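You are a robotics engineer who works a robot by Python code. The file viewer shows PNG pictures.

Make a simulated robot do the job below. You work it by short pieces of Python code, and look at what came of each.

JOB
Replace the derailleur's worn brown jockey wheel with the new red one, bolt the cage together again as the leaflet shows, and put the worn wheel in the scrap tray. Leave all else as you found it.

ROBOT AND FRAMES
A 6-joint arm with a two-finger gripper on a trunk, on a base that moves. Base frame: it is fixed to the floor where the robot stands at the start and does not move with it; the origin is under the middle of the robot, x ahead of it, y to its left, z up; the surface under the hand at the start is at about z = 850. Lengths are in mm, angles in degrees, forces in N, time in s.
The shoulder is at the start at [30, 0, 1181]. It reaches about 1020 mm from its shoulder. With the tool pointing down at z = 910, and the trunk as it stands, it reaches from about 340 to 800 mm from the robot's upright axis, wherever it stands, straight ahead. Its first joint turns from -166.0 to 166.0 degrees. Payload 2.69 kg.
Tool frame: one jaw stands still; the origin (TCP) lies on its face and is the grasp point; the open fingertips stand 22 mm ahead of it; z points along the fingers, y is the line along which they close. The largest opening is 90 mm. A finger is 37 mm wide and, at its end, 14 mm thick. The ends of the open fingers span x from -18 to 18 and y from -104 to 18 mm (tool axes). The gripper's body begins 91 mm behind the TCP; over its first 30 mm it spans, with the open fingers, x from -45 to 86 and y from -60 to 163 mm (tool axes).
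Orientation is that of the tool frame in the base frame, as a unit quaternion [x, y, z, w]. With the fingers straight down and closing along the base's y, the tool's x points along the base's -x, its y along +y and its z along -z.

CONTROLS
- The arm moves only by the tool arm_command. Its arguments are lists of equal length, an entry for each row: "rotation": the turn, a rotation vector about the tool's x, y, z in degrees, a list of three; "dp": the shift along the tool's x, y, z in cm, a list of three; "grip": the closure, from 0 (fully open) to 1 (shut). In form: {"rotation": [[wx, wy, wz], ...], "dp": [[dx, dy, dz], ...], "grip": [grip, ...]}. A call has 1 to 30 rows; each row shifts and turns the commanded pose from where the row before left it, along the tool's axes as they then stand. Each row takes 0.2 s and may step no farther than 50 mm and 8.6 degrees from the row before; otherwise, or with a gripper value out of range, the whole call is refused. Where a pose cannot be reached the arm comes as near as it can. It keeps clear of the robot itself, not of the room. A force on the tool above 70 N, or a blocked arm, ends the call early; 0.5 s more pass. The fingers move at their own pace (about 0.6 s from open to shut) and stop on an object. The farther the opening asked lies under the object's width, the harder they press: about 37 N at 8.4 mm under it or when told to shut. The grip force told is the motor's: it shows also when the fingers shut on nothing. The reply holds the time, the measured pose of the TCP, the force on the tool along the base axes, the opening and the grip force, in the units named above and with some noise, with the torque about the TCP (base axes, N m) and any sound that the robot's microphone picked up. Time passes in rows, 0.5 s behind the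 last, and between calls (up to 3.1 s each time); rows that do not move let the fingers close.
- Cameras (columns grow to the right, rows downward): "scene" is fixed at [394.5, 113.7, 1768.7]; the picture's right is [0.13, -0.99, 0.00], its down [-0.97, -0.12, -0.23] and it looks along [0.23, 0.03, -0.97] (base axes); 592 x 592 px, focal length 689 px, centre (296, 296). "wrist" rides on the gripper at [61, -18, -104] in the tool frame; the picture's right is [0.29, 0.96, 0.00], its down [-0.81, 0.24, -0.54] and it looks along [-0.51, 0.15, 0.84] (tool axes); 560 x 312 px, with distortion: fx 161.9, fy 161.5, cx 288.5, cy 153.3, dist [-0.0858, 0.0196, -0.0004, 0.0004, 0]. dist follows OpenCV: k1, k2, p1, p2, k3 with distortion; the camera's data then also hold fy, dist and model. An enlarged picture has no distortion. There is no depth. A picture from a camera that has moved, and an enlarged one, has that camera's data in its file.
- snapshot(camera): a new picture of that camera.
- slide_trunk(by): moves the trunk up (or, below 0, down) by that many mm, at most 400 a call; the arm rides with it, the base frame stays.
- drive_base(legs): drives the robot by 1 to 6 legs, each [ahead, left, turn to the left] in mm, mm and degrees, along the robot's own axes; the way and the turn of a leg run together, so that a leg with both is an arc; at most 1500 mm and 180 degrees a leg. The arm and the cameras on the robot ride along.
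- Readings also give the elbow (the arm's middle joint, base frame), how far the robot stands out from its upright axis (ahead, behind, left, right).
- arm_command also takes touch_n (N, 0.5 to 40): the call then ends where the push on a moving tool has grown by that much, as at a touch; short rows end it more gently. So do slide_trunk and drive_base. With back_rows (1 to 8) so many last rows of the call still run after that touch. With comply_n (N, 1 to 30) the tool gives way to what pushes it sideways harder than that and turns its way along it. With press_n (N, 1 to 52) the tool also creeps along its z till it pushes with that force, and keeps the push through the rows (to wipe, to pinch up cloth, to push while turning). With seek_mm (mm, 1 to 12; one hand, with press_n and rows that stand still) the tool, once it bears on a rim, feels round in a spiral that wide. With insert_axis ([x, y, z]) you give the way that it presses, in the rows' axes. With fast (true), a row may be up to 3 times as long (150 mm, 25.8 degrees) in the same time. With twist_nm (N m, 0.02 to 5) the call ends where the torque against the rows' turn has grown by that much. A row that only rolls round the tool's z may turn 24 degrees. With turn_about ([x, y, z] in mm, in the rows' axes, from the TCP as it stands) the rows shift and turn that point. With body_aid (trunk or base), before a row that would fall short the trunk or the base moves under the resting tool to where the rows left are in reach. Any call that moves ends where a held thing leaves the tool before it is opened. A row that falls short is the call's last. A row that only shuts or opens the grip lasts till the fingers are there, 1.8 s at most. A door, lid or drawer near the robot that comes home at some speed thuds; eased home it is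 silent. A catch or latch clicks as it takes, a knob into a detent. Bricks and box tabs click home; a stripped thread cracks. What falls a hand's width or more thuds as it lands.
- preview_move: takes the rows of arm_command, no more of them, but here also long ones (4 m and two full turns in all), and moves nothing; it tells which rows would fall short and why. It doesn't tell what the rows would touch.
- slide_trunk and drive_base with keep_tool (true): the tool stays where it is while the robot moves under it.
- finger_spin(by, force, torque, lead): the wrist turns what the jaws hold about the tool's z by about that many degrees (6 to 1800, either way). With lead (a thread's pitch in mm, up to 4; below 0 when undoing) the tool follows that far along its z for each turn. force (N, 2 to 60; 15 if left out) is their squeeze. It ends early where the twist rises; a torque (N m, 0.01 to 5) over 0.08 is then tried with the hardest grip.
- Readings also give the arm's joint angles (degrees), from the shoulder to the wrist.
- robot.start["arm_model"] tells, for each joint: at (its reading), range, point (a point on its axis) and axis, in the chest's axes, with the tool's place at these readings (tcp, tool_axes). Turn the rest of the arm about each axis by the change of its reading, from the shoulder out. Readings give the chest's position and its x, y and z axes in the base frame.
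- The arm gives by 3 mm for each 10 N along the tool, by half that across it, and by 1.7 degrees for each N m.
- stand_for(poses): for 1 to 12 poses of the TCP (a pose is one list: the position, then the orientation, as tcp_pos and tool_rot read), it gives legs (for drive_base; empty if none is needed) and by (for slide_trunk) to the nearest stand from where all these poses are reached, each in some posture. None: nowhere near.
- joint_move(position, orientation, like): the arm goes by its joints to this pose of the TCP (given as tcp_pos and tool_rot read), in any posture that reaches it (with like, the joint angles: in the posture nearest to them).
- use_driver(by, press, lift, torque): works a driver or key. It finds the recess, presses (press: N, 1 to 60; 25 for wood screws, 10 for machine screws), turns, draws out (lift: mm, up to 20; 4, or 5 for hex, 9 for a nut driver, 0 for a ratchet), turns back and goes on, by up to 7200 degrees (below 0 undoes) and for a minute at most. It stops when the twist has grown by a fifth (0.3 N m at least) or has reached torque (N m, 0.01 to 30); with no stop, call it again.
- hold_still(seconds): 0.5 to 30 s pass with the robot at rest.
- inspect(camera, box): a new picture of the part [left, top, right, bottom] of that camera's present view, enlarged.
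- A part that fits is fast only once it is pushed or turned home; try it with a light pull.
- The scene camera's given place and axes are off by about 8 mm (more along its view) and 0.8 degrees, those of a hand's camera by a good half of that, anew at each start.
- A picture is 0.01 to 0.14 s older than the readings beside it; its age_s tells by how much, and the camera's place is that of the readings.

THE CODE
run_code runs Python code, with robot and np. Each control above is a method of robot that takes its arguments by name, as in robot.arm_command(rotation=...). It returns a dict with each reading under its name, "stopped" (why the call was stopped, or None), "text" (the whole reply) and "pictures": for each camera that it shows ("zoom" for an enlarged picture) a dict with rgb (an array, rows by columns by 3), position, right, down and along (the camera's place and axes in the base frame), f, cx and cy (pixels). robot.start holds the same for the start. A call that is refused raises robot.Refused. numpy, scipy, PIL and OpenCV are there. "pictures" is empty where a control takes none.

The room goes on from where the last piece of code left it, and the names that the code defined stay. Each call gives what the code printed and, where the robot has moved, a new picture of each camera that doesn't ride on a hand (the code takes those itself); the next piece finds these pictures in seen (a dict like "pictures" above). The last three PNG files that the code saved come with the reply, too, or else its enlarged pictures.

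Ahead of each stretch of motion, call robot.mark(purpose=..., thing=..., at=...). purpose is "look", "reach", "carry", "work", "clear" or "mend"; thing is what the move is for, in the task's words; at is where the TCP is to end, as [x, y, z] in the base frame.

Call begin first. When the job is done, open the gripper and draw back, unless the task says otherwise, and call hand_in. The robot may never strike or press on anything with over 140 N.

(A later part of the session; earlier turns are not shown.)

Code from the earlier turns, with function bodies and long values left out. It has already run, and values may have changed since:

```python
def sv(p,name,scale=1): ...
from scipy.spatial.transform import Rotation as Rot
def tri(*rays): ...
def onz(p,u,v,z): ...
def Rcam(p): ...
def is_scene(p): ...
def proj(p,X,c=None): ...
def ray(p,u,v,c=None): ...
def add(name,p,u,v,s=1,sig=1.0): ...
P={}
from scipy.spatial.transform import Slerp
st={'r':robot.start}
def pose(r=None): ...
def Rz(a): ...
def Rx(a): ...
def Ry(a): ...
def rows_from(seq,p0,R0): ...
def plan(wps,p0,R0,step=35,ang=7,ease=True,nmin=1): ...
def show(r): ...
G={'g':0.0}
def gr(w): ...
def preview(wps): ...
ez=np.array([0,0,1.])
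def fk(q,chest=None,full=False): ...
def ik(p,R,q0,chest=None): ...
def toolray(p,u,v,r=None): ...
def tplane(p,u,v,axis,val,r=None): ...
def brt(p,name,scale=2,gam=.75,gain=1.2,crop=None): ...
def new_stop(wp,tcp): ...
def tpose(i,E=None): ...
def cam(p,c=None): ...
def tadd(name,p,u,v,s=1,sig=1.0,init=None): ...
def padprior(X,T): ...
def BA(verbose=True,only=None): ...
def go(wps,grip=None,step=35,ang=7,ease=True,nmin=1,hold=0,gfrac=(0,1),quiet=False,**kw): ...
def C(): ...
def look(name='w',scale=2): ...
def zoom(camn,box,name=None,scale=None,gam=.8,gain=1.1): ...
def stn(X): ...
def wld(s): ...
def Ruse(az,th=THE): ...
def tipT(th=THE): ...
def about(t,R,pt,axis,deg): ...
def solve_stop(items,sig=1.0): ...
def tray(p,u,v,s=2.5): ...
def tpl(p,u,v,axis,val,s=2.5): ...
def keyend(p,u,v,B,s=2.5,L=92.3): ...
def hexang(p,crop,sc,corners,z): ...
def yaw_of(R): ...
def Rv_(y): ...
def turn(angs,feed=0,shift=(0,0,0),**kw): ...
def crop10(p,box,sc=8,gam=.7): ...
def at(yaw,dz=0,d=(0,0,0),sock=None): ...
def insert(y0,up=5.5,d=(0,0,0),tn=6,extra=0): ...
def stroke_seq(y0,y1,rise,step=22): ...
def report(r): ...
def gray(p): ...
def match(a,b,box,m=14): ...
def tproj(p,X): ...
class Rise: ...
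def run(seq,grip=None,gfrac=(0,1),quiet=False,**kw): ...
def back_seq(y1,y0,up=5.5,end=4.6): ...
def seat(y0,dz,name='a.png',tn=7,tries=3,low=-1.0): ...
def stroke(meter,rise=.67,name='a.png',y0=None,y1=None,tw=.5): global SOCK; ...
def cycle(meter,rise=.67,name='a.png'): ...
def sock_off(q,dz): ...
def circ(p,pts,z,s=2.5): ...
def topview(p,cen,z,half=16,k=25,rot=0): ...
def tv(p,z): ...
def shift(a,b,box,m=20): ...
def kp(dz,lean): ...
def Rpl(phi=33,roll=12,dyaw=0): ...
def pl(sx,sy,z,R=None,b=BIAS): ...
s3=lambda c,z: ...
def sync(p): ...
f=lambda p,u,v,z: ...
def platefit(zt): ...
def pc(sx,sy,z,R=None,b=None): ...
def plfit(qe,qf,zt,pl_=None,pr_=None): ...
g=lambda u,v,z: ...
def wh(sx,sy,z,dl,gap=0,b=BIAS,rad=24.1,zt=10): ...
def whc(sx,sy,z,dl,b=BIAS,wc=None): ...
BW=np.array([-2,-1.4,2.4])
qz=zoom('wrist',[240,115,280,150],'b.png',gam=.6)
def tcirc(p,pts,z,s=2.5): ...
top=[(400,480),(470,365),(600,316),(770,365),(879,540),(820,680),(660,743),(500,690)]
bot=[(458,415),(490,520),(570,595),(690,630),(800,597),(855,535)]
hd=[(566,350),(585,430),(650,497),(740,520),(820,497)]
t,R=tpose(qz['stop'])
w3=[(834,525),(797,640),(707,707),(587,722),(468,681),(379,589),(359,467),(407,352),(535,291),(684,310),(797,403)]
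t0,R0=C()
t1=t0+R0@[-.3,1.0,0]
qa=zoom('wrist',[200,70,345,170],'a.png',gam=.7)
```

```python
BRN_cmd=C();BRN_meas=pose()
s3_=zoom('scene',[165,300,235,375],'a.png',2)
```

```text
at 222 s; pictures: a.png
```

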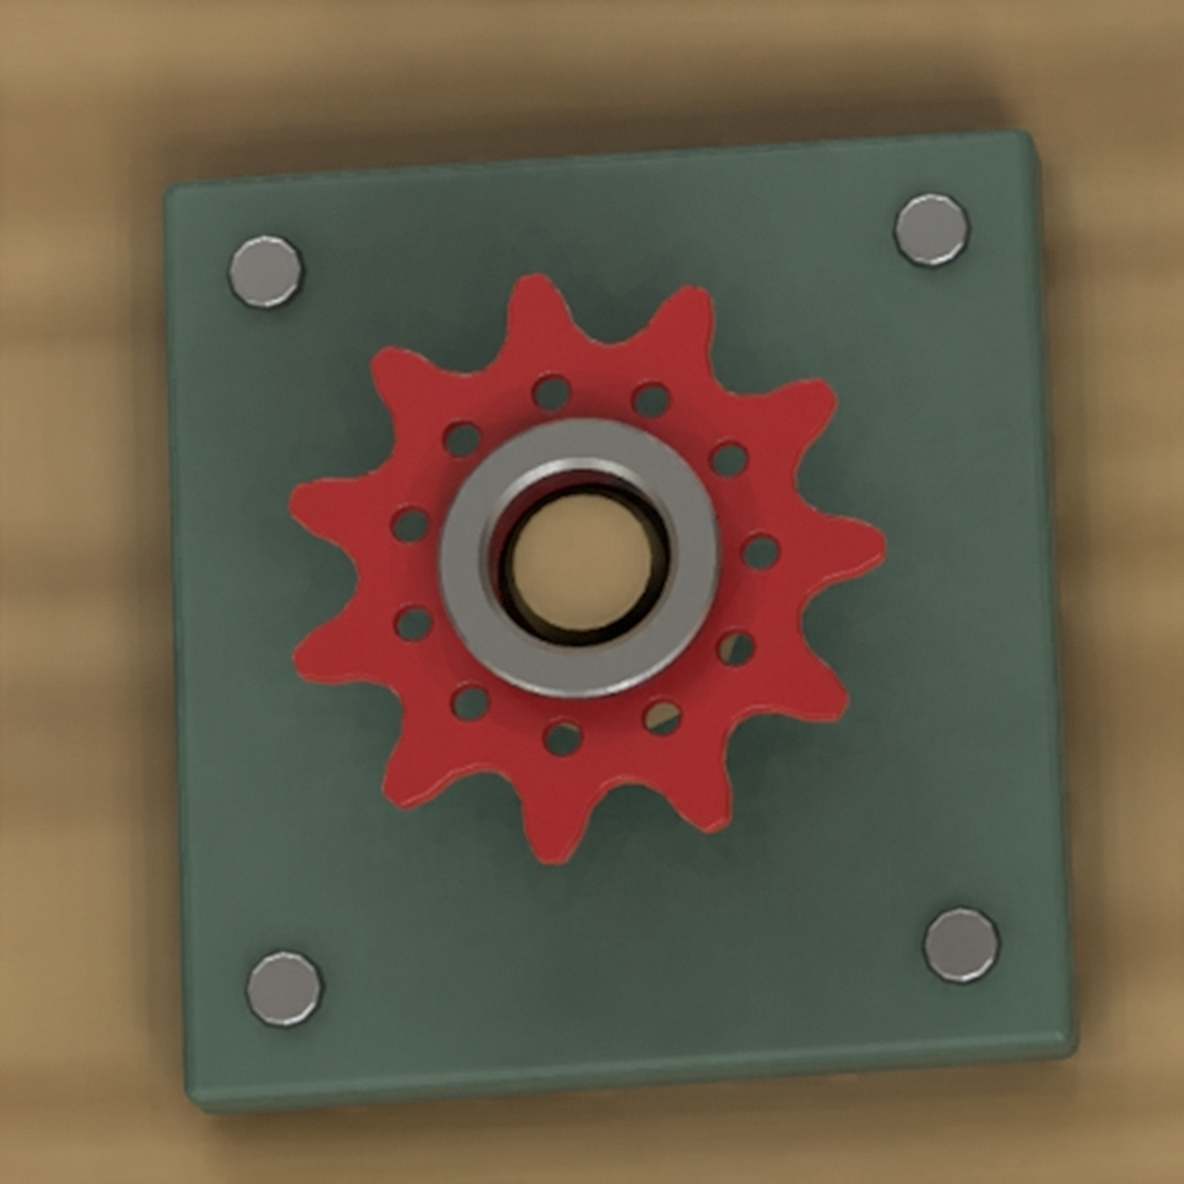

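```python
g=lambda u,v,z:stn(onz(s3_,u/2,v/2,z))
TS=[(533,275),(697,288),(830,388),(886,546),(843,711),(714,830),(553,862),(393,799),(295,663),(292,502),(380,355)]
Q=np.array([g(u,v,880) for u,v in TS]);cN=Q.mean(0);an=np.degrees(np.arctan2(*(Q-cN)[:,1::-1].T));print(cN,an,np.linalg.norm(Q-cN,axis=1).mean())
a0=np.degrees(np.angle(np.mean(np.exp(11j*np.radians(an)))))/11;dN=a0+16.36;print(a0,dN)
t0,R0=C()
robot.mark(purpose='clear',thing='worn brown jockey wheel: let go',at=(t0+ez*28).tolist())
seq=[(t0+ez*.3,R0),(t0+ez*.6,R0),(t0+ez*1+R0[:,1]*.8,R0),(t0+ez*2+R0[:,1]*2,R0)]
rot,dp=rows_from(seq,t0,R0)
r=robot.arm_command(rotation=rot,dp=dp,grip=[gr(w) for w in (46,52,57,60)]);st['r']=r;st['cmd']=seq[-1];G['g']=gr(60);show(r)
qa=zoom('wrist',[200,70,345,170],'a.png',gam=.7)
```

```text
[ 48.27 304.37 880.  ] [   7.82  -24.05  -57.01  -90.22 -123.19 -156.42  172.47  138.93  105.68   74.04   40.89] 25.111636438400584
8.085438675693643 24.445438675693644
t 223.7 pos [657.1, 160.2, 915.8] rot [0.125, 0.992, 0.001, -0.001] F [-0.2, -0.2, -0.5] M [0.01, -0.05, -0.03] w 60.4 gf 0.1 q [-14.2, 53.3, 0.0, 81.3, 0.2, 45.2, 28.5] stop None
  > joints allow a turn about the tool's z of: [140.0, -200.0]
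at 224 s; pictures: scene, a.png
```

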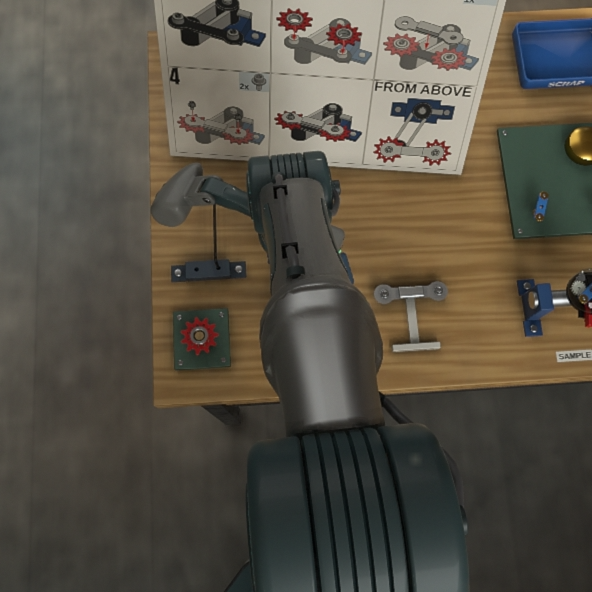

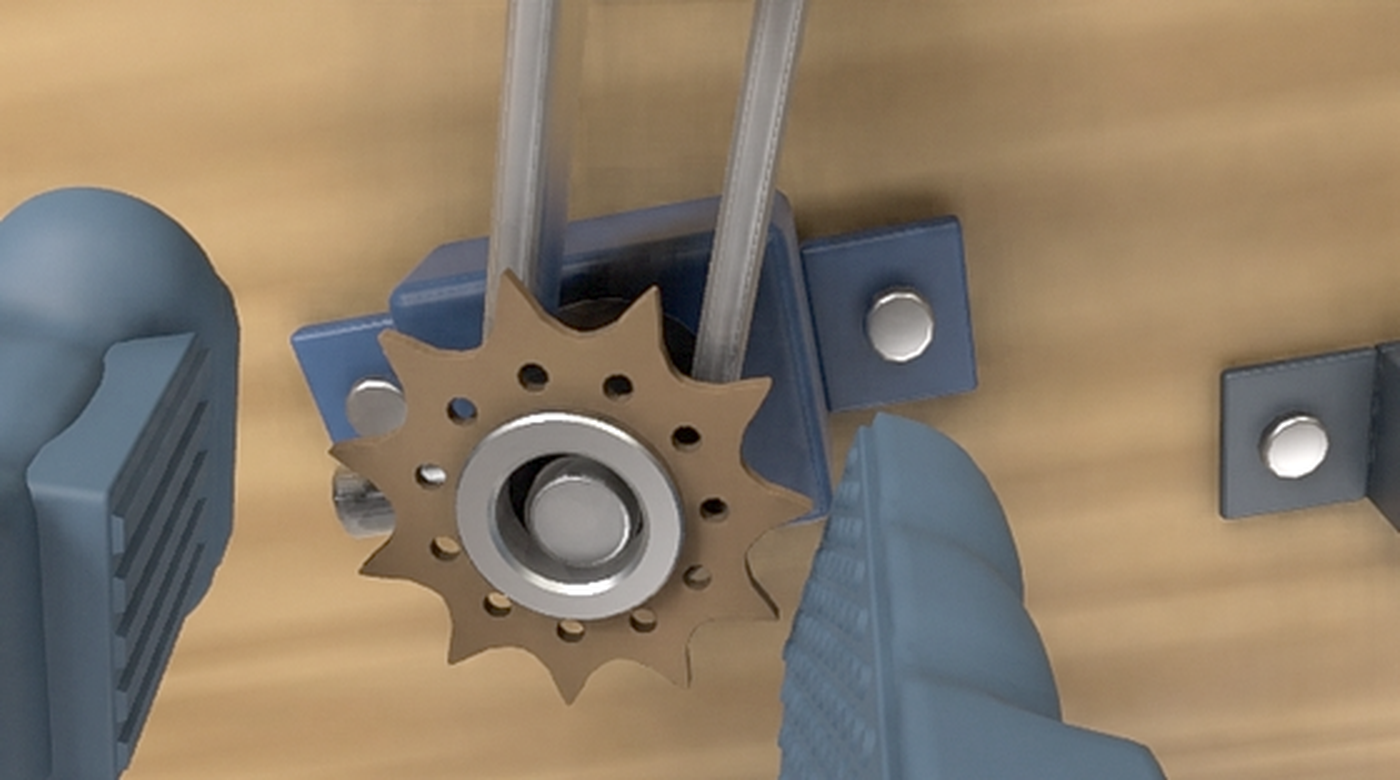

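```python
t0,R0=C();tg=wh(48.3,304.4,879+22,24.4,3,BW)
robot.mark(purpose='reach',thing='new red jockey wheel',at=wh(48.3,304.4,879,24.4,0,BW)[0].tolist())
sl=Slerp([0,1],Rot.from_matrix([R0,tg[1]]));t1=tg[0]
def mid(f_,z,fr):
    p=t0+(t1-t0)*f_;p[2]=z;return (p,sl(fr).as_matrix())
r=go([(t0+ez*20,R0),mid(.06,948,.05),mid(.35,958,.35),mid(.75,950,.8),mid(.97,930,1),tg],step=22,ang=7,grip=gr(60))
qa=zoom('wrist',[200,70,345,170],'a.png',gam=.8)
for k in ['green rivet','green rivet2','green rivet3','green rivet4','hole L','new wheel']:print(k,proj(qa,P[k])*2.5)
```

```text
t 226.4 pos [576.8, 276.6, 911.3] rot [0.453, 0.892, -0.002, 0.0] F [0.5, -0.3, 0.9] M [0.0, 0.02, 0.01] w 60.4 gf 0.1 q [-26.9, 50.1, 0.0, 89.5, -0.1, 40.3, 80.8] stop None
  > joints allow a turn about the tool's z of: [90.0, -250.0]
  meas-cmd [-3.32 -3.58  2.7 ] [-0.2   0.1   0.05]
green rivet [323.66 393.05]
green rivet2 [566.87  34.84]
green rivet3 [690.79 649.41]
green rivet4 [953.76 377.76]
hole L [1132.89  770.66]
new wheel [610.42 450.5 ]
at 226 s; pictures: scene, a.png
```

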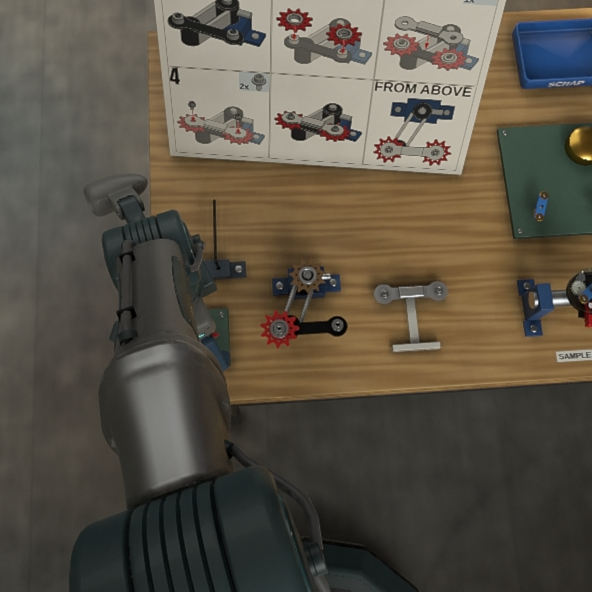

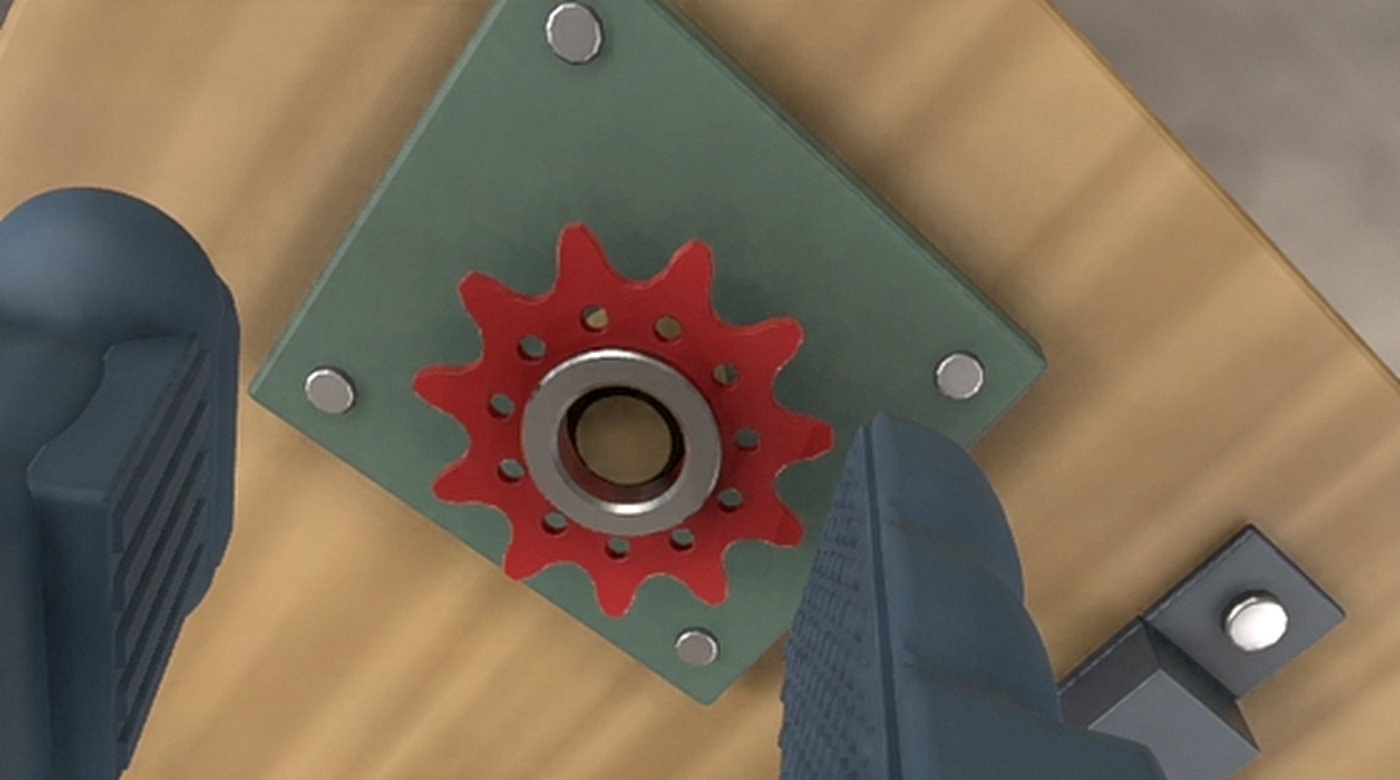

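```python
solve_stop([('green rivet',qa,330,390,2.5),('green rivet2',qa,574,33,2.5),('green rivet3',qa,697,648,2.5),('green rivet4',qa,960,376,2.5),('holder rivet L',qa,1257,622,2.5)])
t,R=tpose(qa['stop']);print(stn(t),t-C()[0])
w4=[(833,438),(798,538),(717,602),(613,616),(510,576),(434,493),(413,384),(467,277),(573,226),(700,244),(797,324)]
for z in (28,30,32):print('teeth',tcirc(qa,w4,z),tpl(qa,*w4[0],2,z),tpl(qa,*w4[1],2,z))
hub=[(521,430),(550,372),(612,349),(690,380),(722,450),(700,508),(632,536),(555,505)]
for z in (24,26,28):print('hub',tcirc(qa,hub,z))
print('tri hub',stn(tri(ray(qa,621/2.5,443/2.5),ray(s3_,580/2,557/2))[0]),'peg',stn(tri(ray(qa,624/2.5,440/2.5),ray(s3_,583/2,561/2))[0]))
```

```text
stop 94 e [-0.32 -0.77  0.25 -0.01 -0.   -0.01] res [ 0.   0.4  0.  -0.2 -0.3 -0.3 -0.1 -0.2 -0.1  0.5]
[ 70.68 313.55 911.17] [-3.83 -3.87  2.57]
teeth [  2.67 -23.4   28.    24.41   0.14] [ 9.7   0.07 28.  ] [-4.14 -0.26 28.  ]
teeth [  1.76 -23.49  30.    24.78   0.14] [ 8.9   0.33 30.  ] [-5.15 -0.01 30.  ]
teeth [  0.85 -23.59  32.    25.15   0.14] [ 8.09  0.59 32.  ] [-6.17  0.24 32.  ]
hub [  3.46 -23.18  24.    11.4    0.05]
hub [  2.53 -23.27  26.    11.58   0.05]
hub [  1.6  -23.37  28.    11.75   0.05]
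tri hub [ 48.64 304.51 880.97] peg [ 48.75 304.44 879.49]
at 226 s; pictures: none, as the robot has not moved
```

```python
t0,R0=C();t1=t0+R0@[.8,1.8,0]
r=go([(t1+R0[:,1]*.6-ez*5,R0),(t1-ez*21.6,R0)],step=7,touch_n=5,grip=gr(57))
qa=zoom('wrist',[200,70,345,170],'a.png',gam=.8)
```

```text
t 228.4 pos [579.6, 280.8, 889.0] rot [0.453, 0.892, -0.002, -0.001] F [0.3, -0.8, 0.5] M [0.03, -0.02, -0.02] w 57.1 gf 0.1 q [-27.0, 52.7, 0.0, 88.3, 0.0, 38.9, 80.8] stop None
  > joints allow a turn about the tool's z of: [90.0, -250.0]
  meas-cmd [-1.51 -1.09  2.  ] [-0.15  0.21  0.05]
at 228 s; pictures: scene, a.png
```

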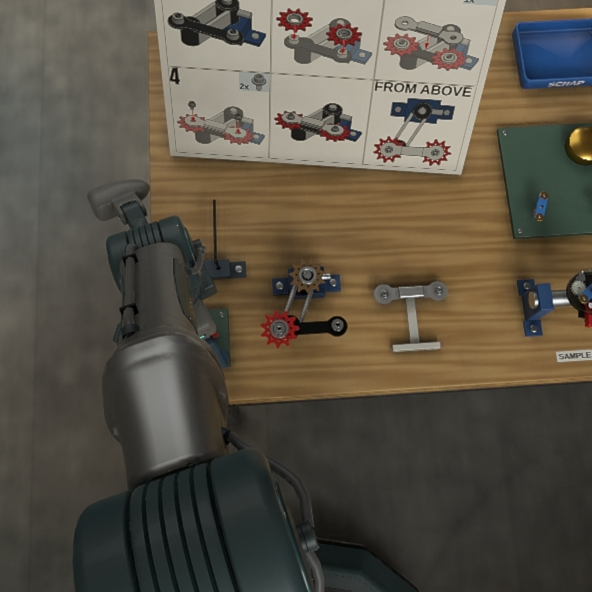

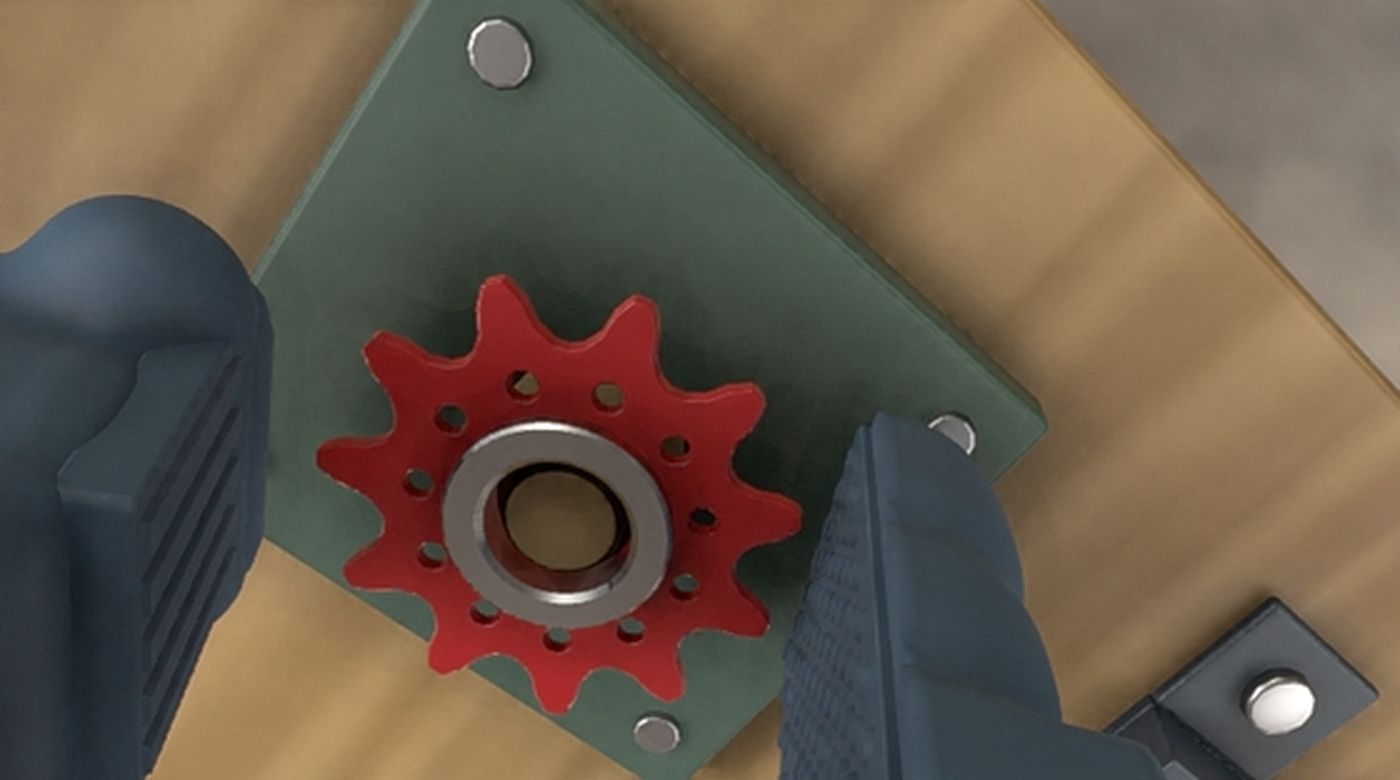

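```python
t0,R0=C();t1=t0-R0[:,1]*2.4
seq=[(t0-R0[:,1]*1.2,R0)]+[(t1,R0)]*4
rot,dp=rows_from(seq,t0,R0)
r=robot.arm_command(rotation=rot,dp=dp,grip=[gr(w) for w in (54,50,45,41,41)]);st['r']=r;st['cmd']=seq[-1];G['g']=gr(41);show(r)
F=np.array(r['wrist_force']);assert 46<r['gripper_width']<51
robot.mark(purpose='carry',thing='new red jockey wheel onto the bare post',at=whc(43.6,125.1,912,24.4,BW)[0].tolist())
t1=t1+np.r_[np.clip(F[:2]*.25,-1,1),0]
r=run([(t1+ez*z,R0) for z in (1,4,8,13)],touch_n=8,grip=gr(40))
qa=zoom('wrist',[200,70,345,170],'a.png',gam=.8)
qz=zoom('wrist',[240,115,280,150],'b.png',gam=.7)
```

```text
t 230.0 pos [577.0, 279.1, 888.6] rot [0.452, 0.892, 0.003, 0.0] F [0.2, 0.0, 0.4] M [-0.02, 0.02, -0.01] w 48.2 gf 35.0 q [-26.9, 52.2, 0.0, 89.3, 0.4, 38.0, 80.4] stop None
  > mean force: [-0.21, -0.15, -0.09] | joints allow a turn about the tool's z of: [90.0, -250.0]
t 231.2 pos [577.3, 278.1, 901.1] rot [0.452, 0.892, 0.003, 0.0] F [0.3, 0.1, -0.3] M [-0.03, 0.0, -0.02] w 48.2 gf 35.3 q [-27.0, 50.9, 0.0, 89.5, 0.4, 39.0, 80.5] stop None
  > joints allow a turn about the tool's z of: [90.0, -250.0]
  meas-cmd [-1.92 -2.37  1.1 ] [ 0.31 -0.16  0.15]
at 231 s; pictures: scene, a.png, b.png
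```

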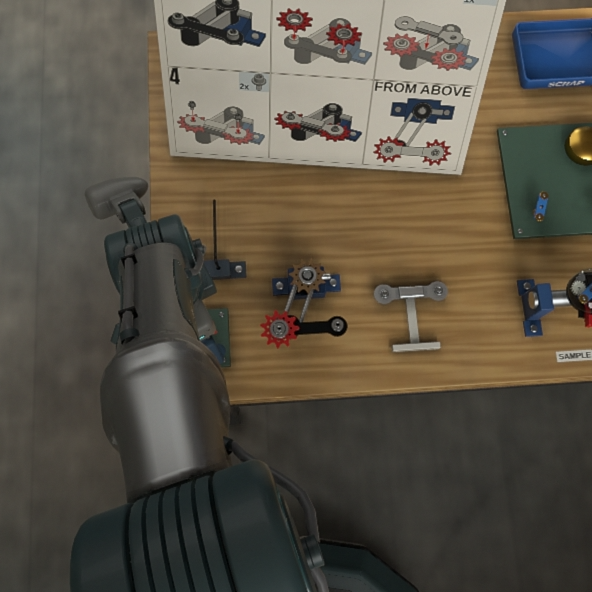

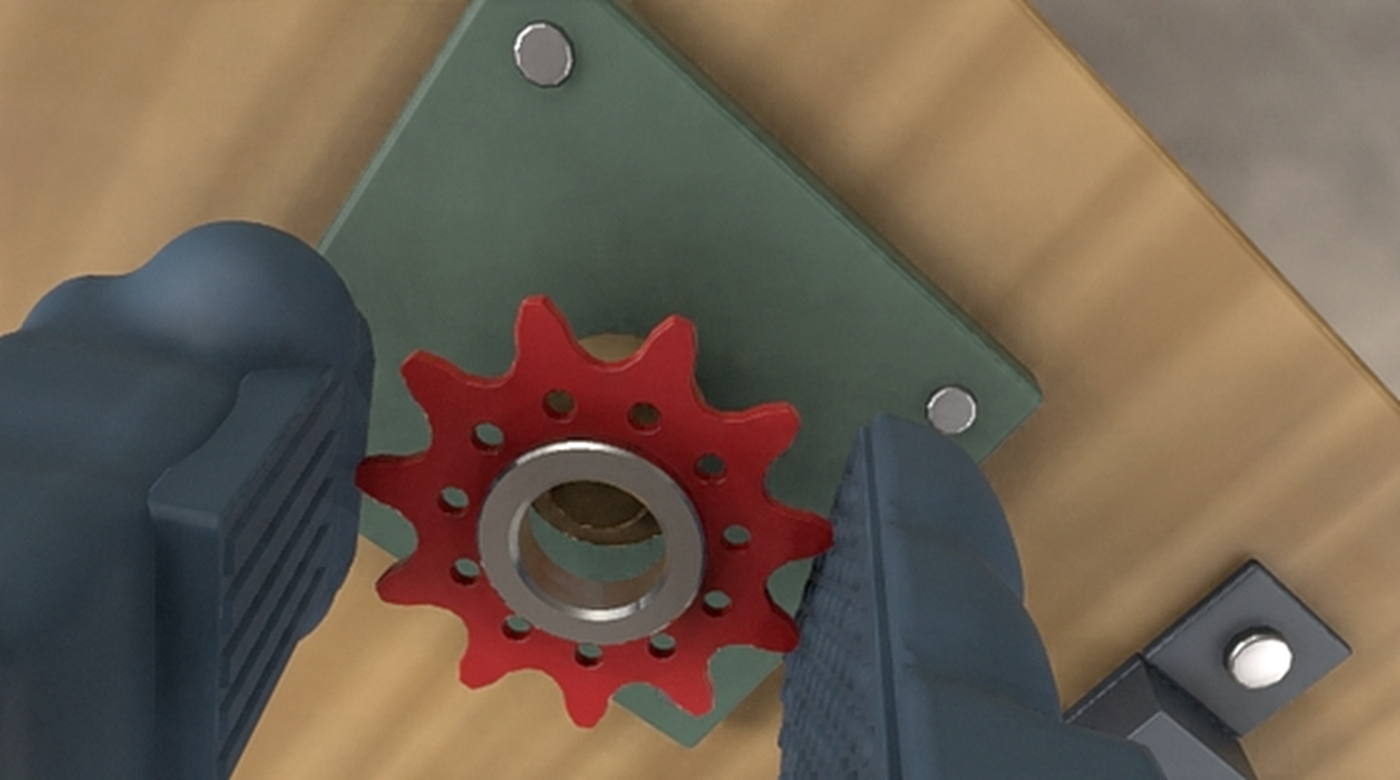

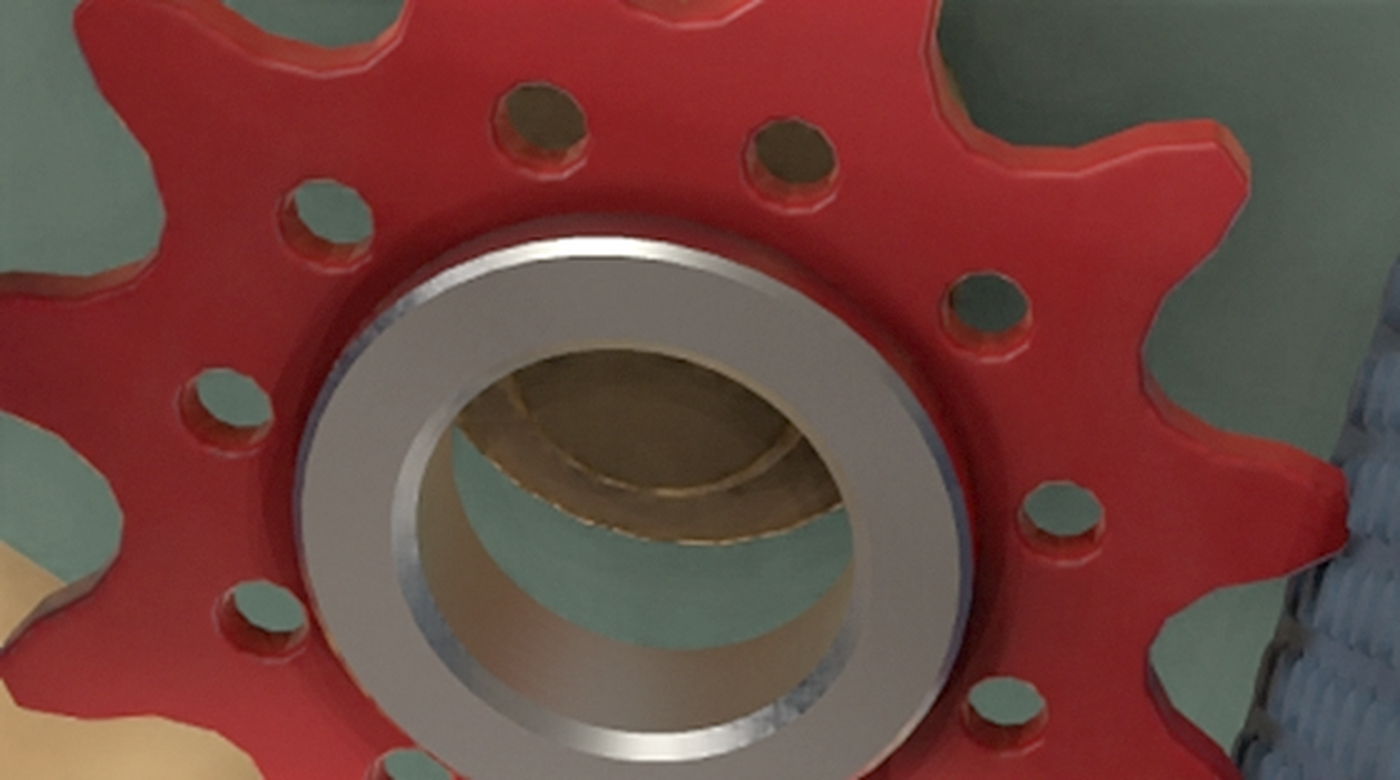

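```python
top=[(392,510),(463,392),(595,341),(765,390),(872,565),(815,700),(655,762),(495,710)]
print(tcirc(qz,top,5.3),tcirc(qz,[(453,440),(487,545),(567,617),(688,650),(795,618),(850,560)],13.6))
WC=np.r_[tcirc(qz,top,5.3)[:2],9.4]
r=go([whc(48,298,915,24.4,BW),whc(47,268,940,24.4,BW),whc(45,200,946,24.4,BW),whc(43.8,140,943,24.4,BW),whc(43.6,125.1,934,24.4,BW),whc(43.6,125.1,923,24.4,BW)],step=20)
qa=zoom('wrist',[200,70,345,170],'a.png',gam=.8)
qz=zoom('wrist',[240,115,280,150],'b.png',gam=.6)
```

```text
[ -0.15 -23.08   5.3    8.27   0.05] [ -0.83 -23.15  13.6    7.67   0.04]
t 234.3 pos [604.9, 99.5, 931.0] rot [0.453, 0.892, 0.0, 0.001] F [0.7, 0.3, -0.3] M [0.03, -0.03, 0.02] w 48.2 gf 35.2 q [-9.8, 45.0, 0.0, 96.4, -0.1, 38.3, 63.7] stop None
  > joints allow a turn about the tool's z of: [110.0, -230.0]
  meas-cmd [-3.64 -1.9   1.  ] [-0.05 -0.1   0.05]
at 234 s; pictures: scene, a.png, b.png
```

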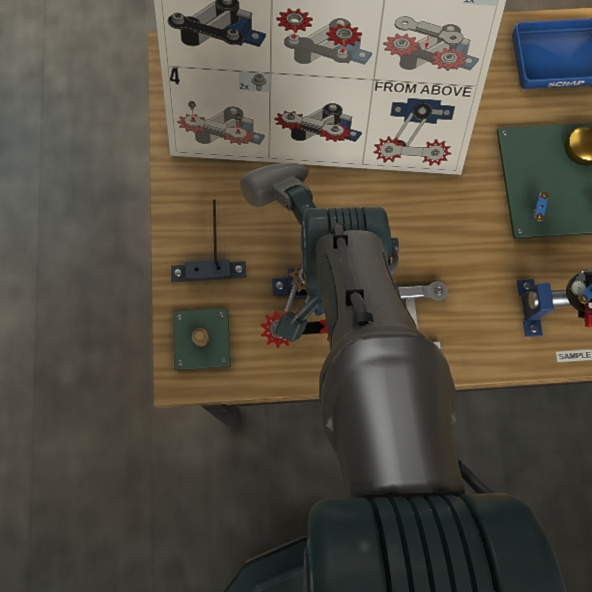

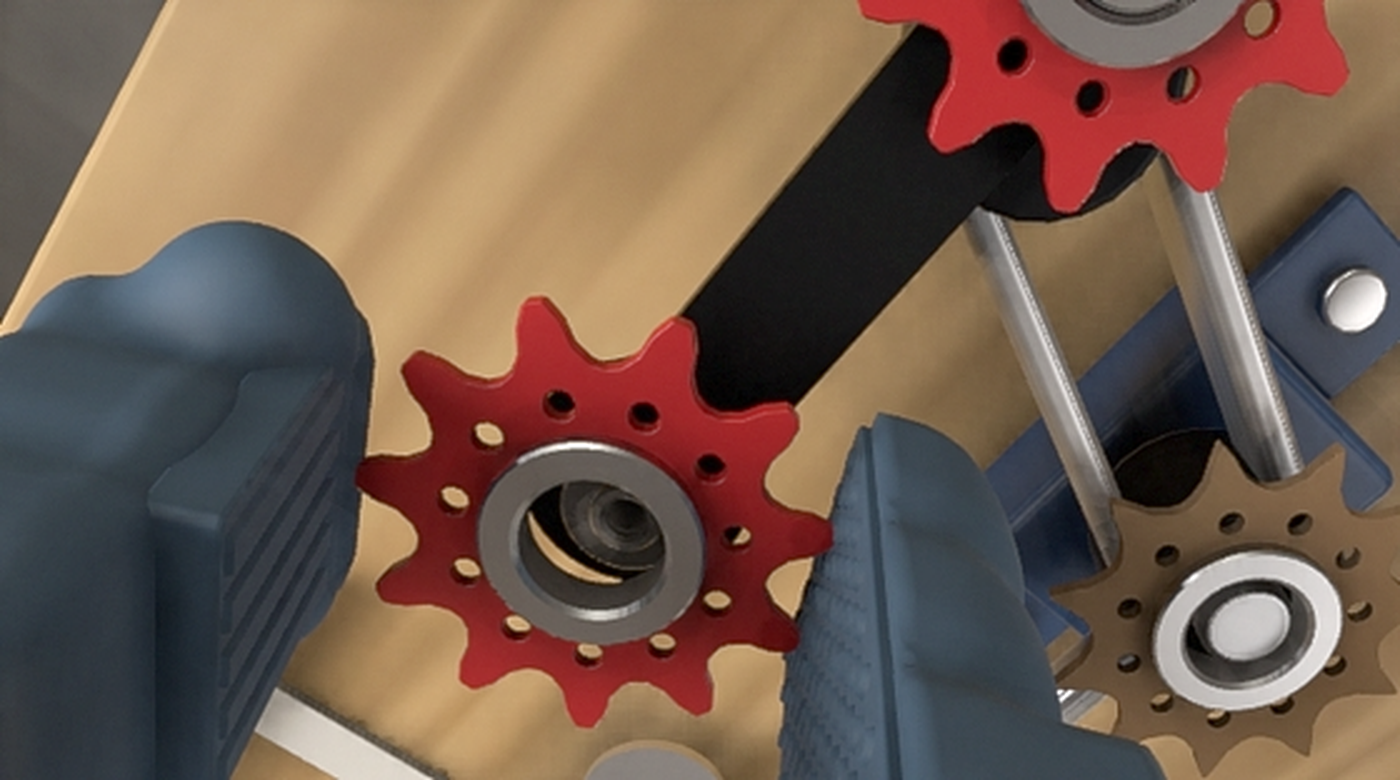

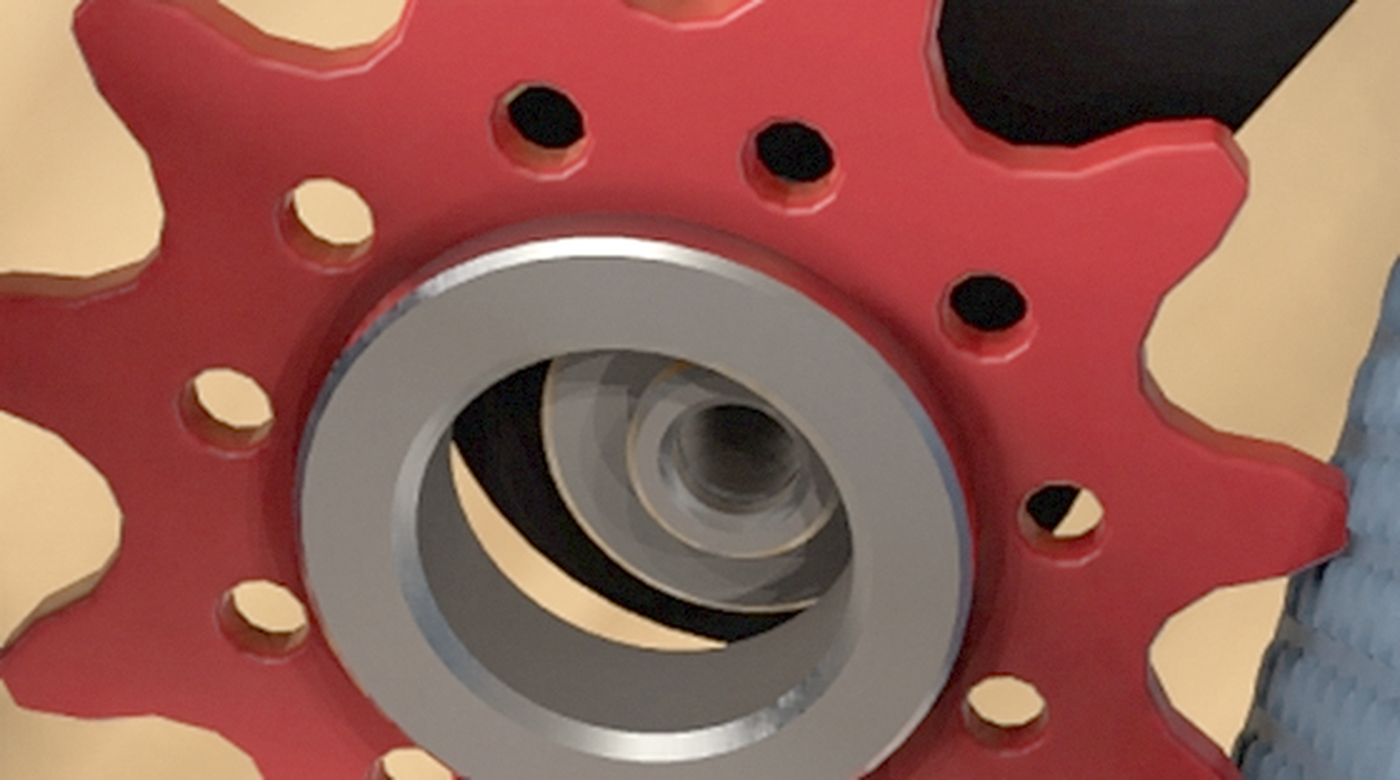

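```python
t,R=tpose(qz['stop']);print(t)
for z in (11.5,13,14.5):print('collar',tcirc(qz,[(629,440),(640,490),(680,535),(745,557),(800,545),(835,510),(645,395)],z),'post',tcirc(qz,[(543,400),(556,470),(600,540),(680,593),(760,610),(815,602)],z+2.9))
```

```text
[604.56  99.61 930.93]
collar [  1.45 -20.5   11.5    3.98   0.04] post [  1.09 -20.5   14.4    7.48   0.04]
collar [  0.66 -20.54  13.     4.04   0.05] post [  0.31 -20.54  15.9    7.57   0.04]
collar [ -0.14 -20.59  14.5    4.09   0.05] post [ -0.47 -20.59  17.4    7.67   0.04]
at 234 s; pictures: none, as the robot has not moved
```

```python
t0,R0=C();t1=t0+R0@[1.4,2.1,0]
r=run([((t0+t1)/2+ez*.3,R0),(t1+ez*.2,R0)],touch_n=5)
qz=zoom('wrist',[240,115,280,150],'b.png',gam=.6)
```

```text
t 235.0 pos [607.1, 101.5, 932.1] rot [0.453, 0.892, 0.0, 0.001] F [-0.7, 0.1, -0.3] M [0.02, 0.03, -0.01] w 48.2 gf 35.1 q [-10.0, 45.2, 0.0, 96.0, -0.1, 38.5, 63.9] stop None
  > joints allow a turn about the tool's z of: [110.0, -230.0]
  meas-cmd [-2.32 -2.27  1.9 ] [-0.05 -0.1   0.05]
at 235 s; pictures: scene, b.png
```

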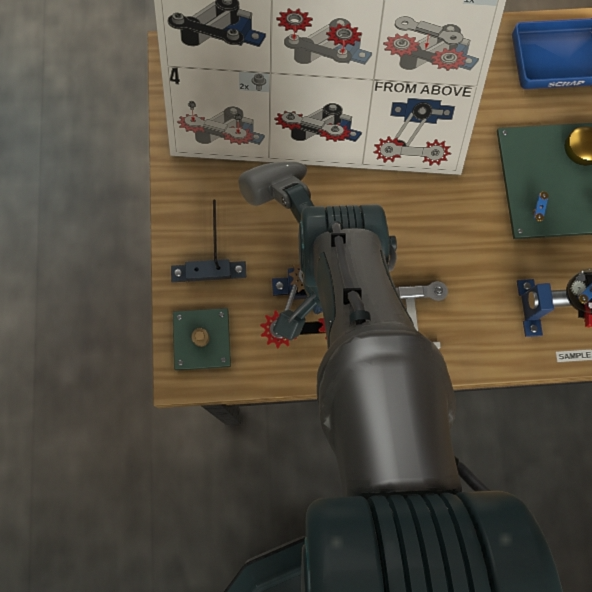

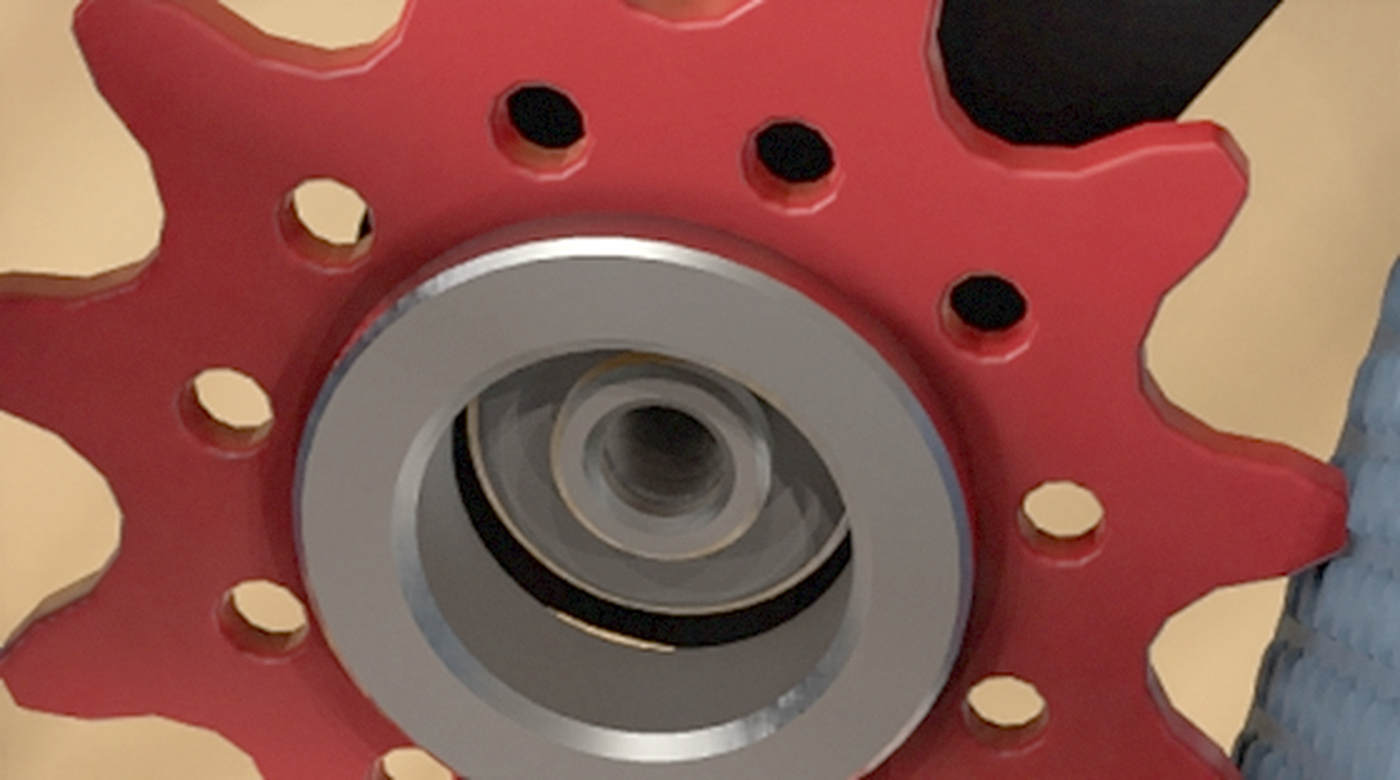

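```python
print(tcirc(qz,[(466,415),(480,480),(525,545),(600,597),(690,612),(790,587),(845,527)],15.4))
t0,R0=C();t1=t0+R0@[.5,-.1,0];z0=pose()[0][2]
r=run([(t1-ez*z,R0) for z in (.8,2,3.5,6,8.5,10.5,12,13.5)],touch_n=6)
print(z0-pose()[0][2])
qa=zoom('wrist',[200,70,345,170],'a.png',gam=.8)
qz=zoom('wrist',[240,115,280,150],'b.png',gam=.6)
```

```text
[ -0.6  -23.34  15.4    7.4    0.05]
t 237.2 pos [606.7, 102.0, 923.0] rot [0.452, 0.892, 0.0, 0.002] F [2.2, 0.0, 0.5] M [-0.02, -0.01, 0.06] w 48.2 gf 34.6 q [-10.1, 46.1, 0.0, 96.0, -0.2, 37.5, 63.9] stop stopped in row 8: the force on the tool changed by as much as was asked; the commanded pose now lies on the row's line, as far along as the tool got
  > joints allow a turn about the tool's z of: [110.0, -230.0] | stopped in row 8: the force on the tool changed by as much as was asked; the commanded pose now lies on the row's line, as far along as the tool got
  meas-cmd [-2.34 -2.12  2.2 ] [-0.1  -0.2   0.15]
9.100000000000023
at 237 s; pictures: scene, a.png, b.png
```

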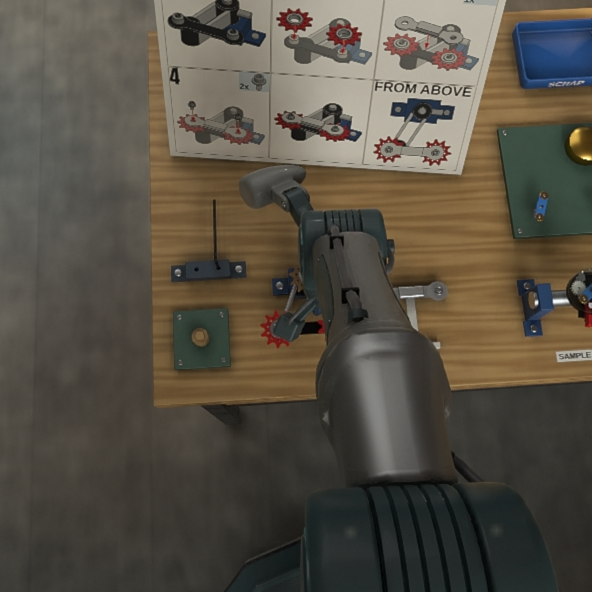

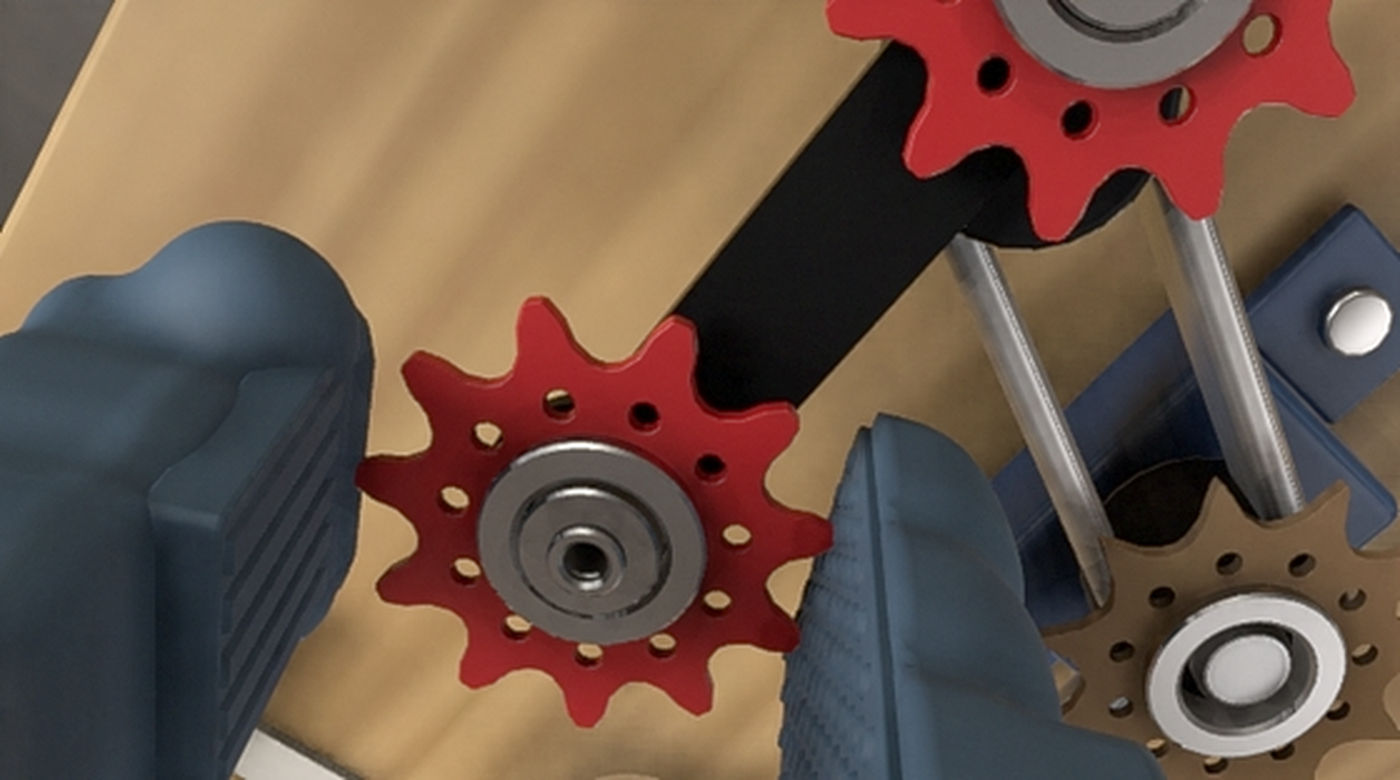

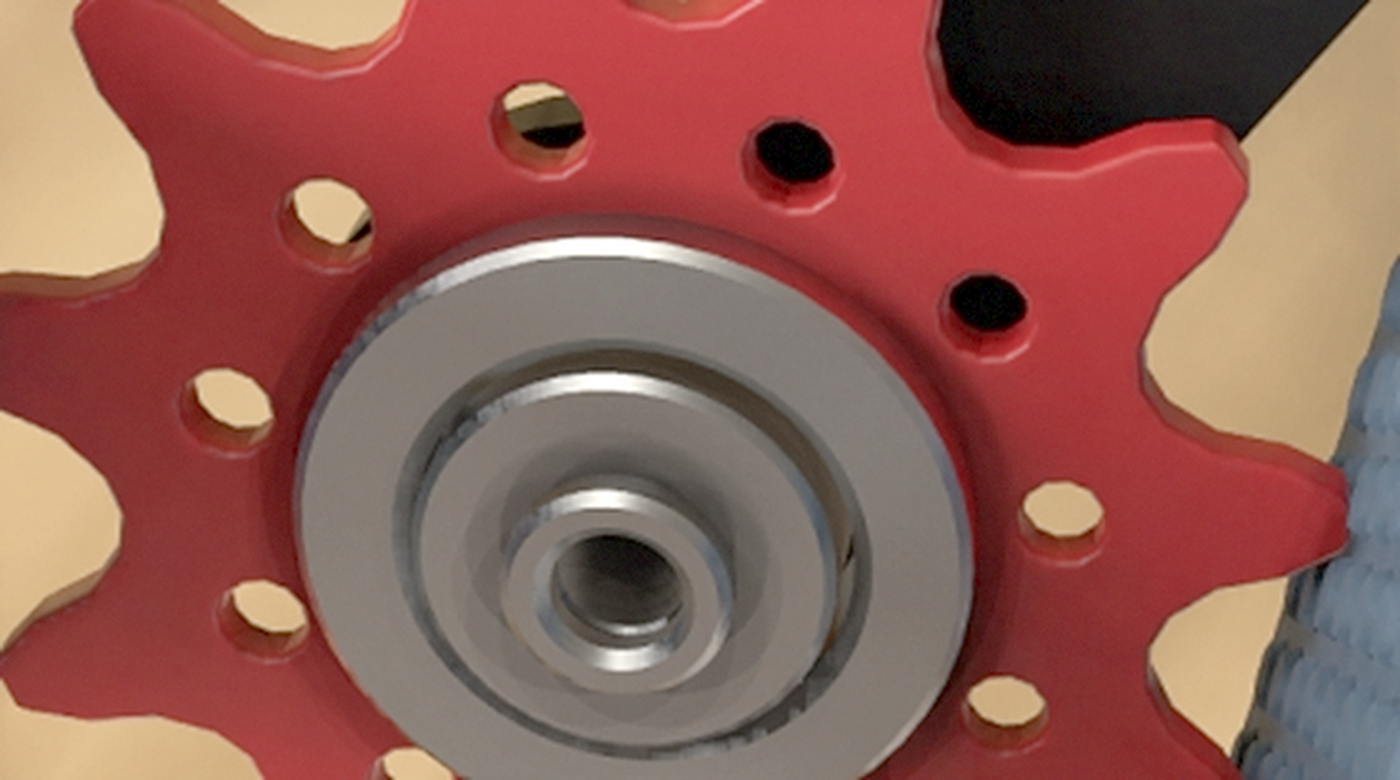

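```python
t0,R0=C()
robot.mark(purpose='clear',thing='new red jockey wheel: let go',at=(t0+ez*28).tolist())
seq=[(t0+R0[:,1]*.3,R0),(t0+R0[:,1]*.6,R0),(t0+ez*.3+R0[:,1]*1.4,R0),(t0+ez*1+R0[:,1]*2.6,R0)]
rot,dp=rows_from(seq,t0,R0)
r=robot.arm_command(rotation=rot,dp=dp,grip=[gr(w) for w in (46,52,56,58)]);st['r']=r;st['cmd']=seq[-1];G['g']=gr(58)
t0,R0=C();RP4=Rpl(42,3.5)
BP=np.array([-2.2,-1.8,2.5])
tg=pc(94.5,17.3,865.3+22,RP4,BP)
robot.mark(purpose='reach',thing='outer cage plate with its bolts',at=pc(93,17.3,865.3,RP4,BP)[0].tolist())
sl=Slerp([0,1],Rot.from_matrix([R0,RP4]));t1=tg[0]
r=go([(t0+ez*18,R0),mid(.05,953,.04),mid(.35,960,.35),mid(.75,945,.8),mid(.97,918,1),tg],step=22,ang=6,grip=gr(27),gfrac=(.3,.8))
qa=zoom('wrist',[235,80,345,210],'a.png',gam=.8)
qg=zoom('wrist',[170,10,330,125],'b.png',gam=.8)
s1b=zoom('scene',[255,290,365,360],'c.png',2.2)
```

```text
t 243.1 pos [665.0, -5.1, 901.7] rot [0.58, 0.729, 0.252, -0.261] F [-0.9, -0.6, 0.2] M [0.01, 0.03, 0.01] w 27.2 gf 0.0 q [14.2, 64.2, 0.0, 71.6, 42.3, 69.1, 38.2] stop None
  > joints allow a turn about the tool's z of: [130.0, -210.0]
  meas-cmd [-2.54  0.2   0.71] [ 0.46 -0.12 -0.13]
at 243 s; pictures: scene, a.png, b.png, c.png
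```

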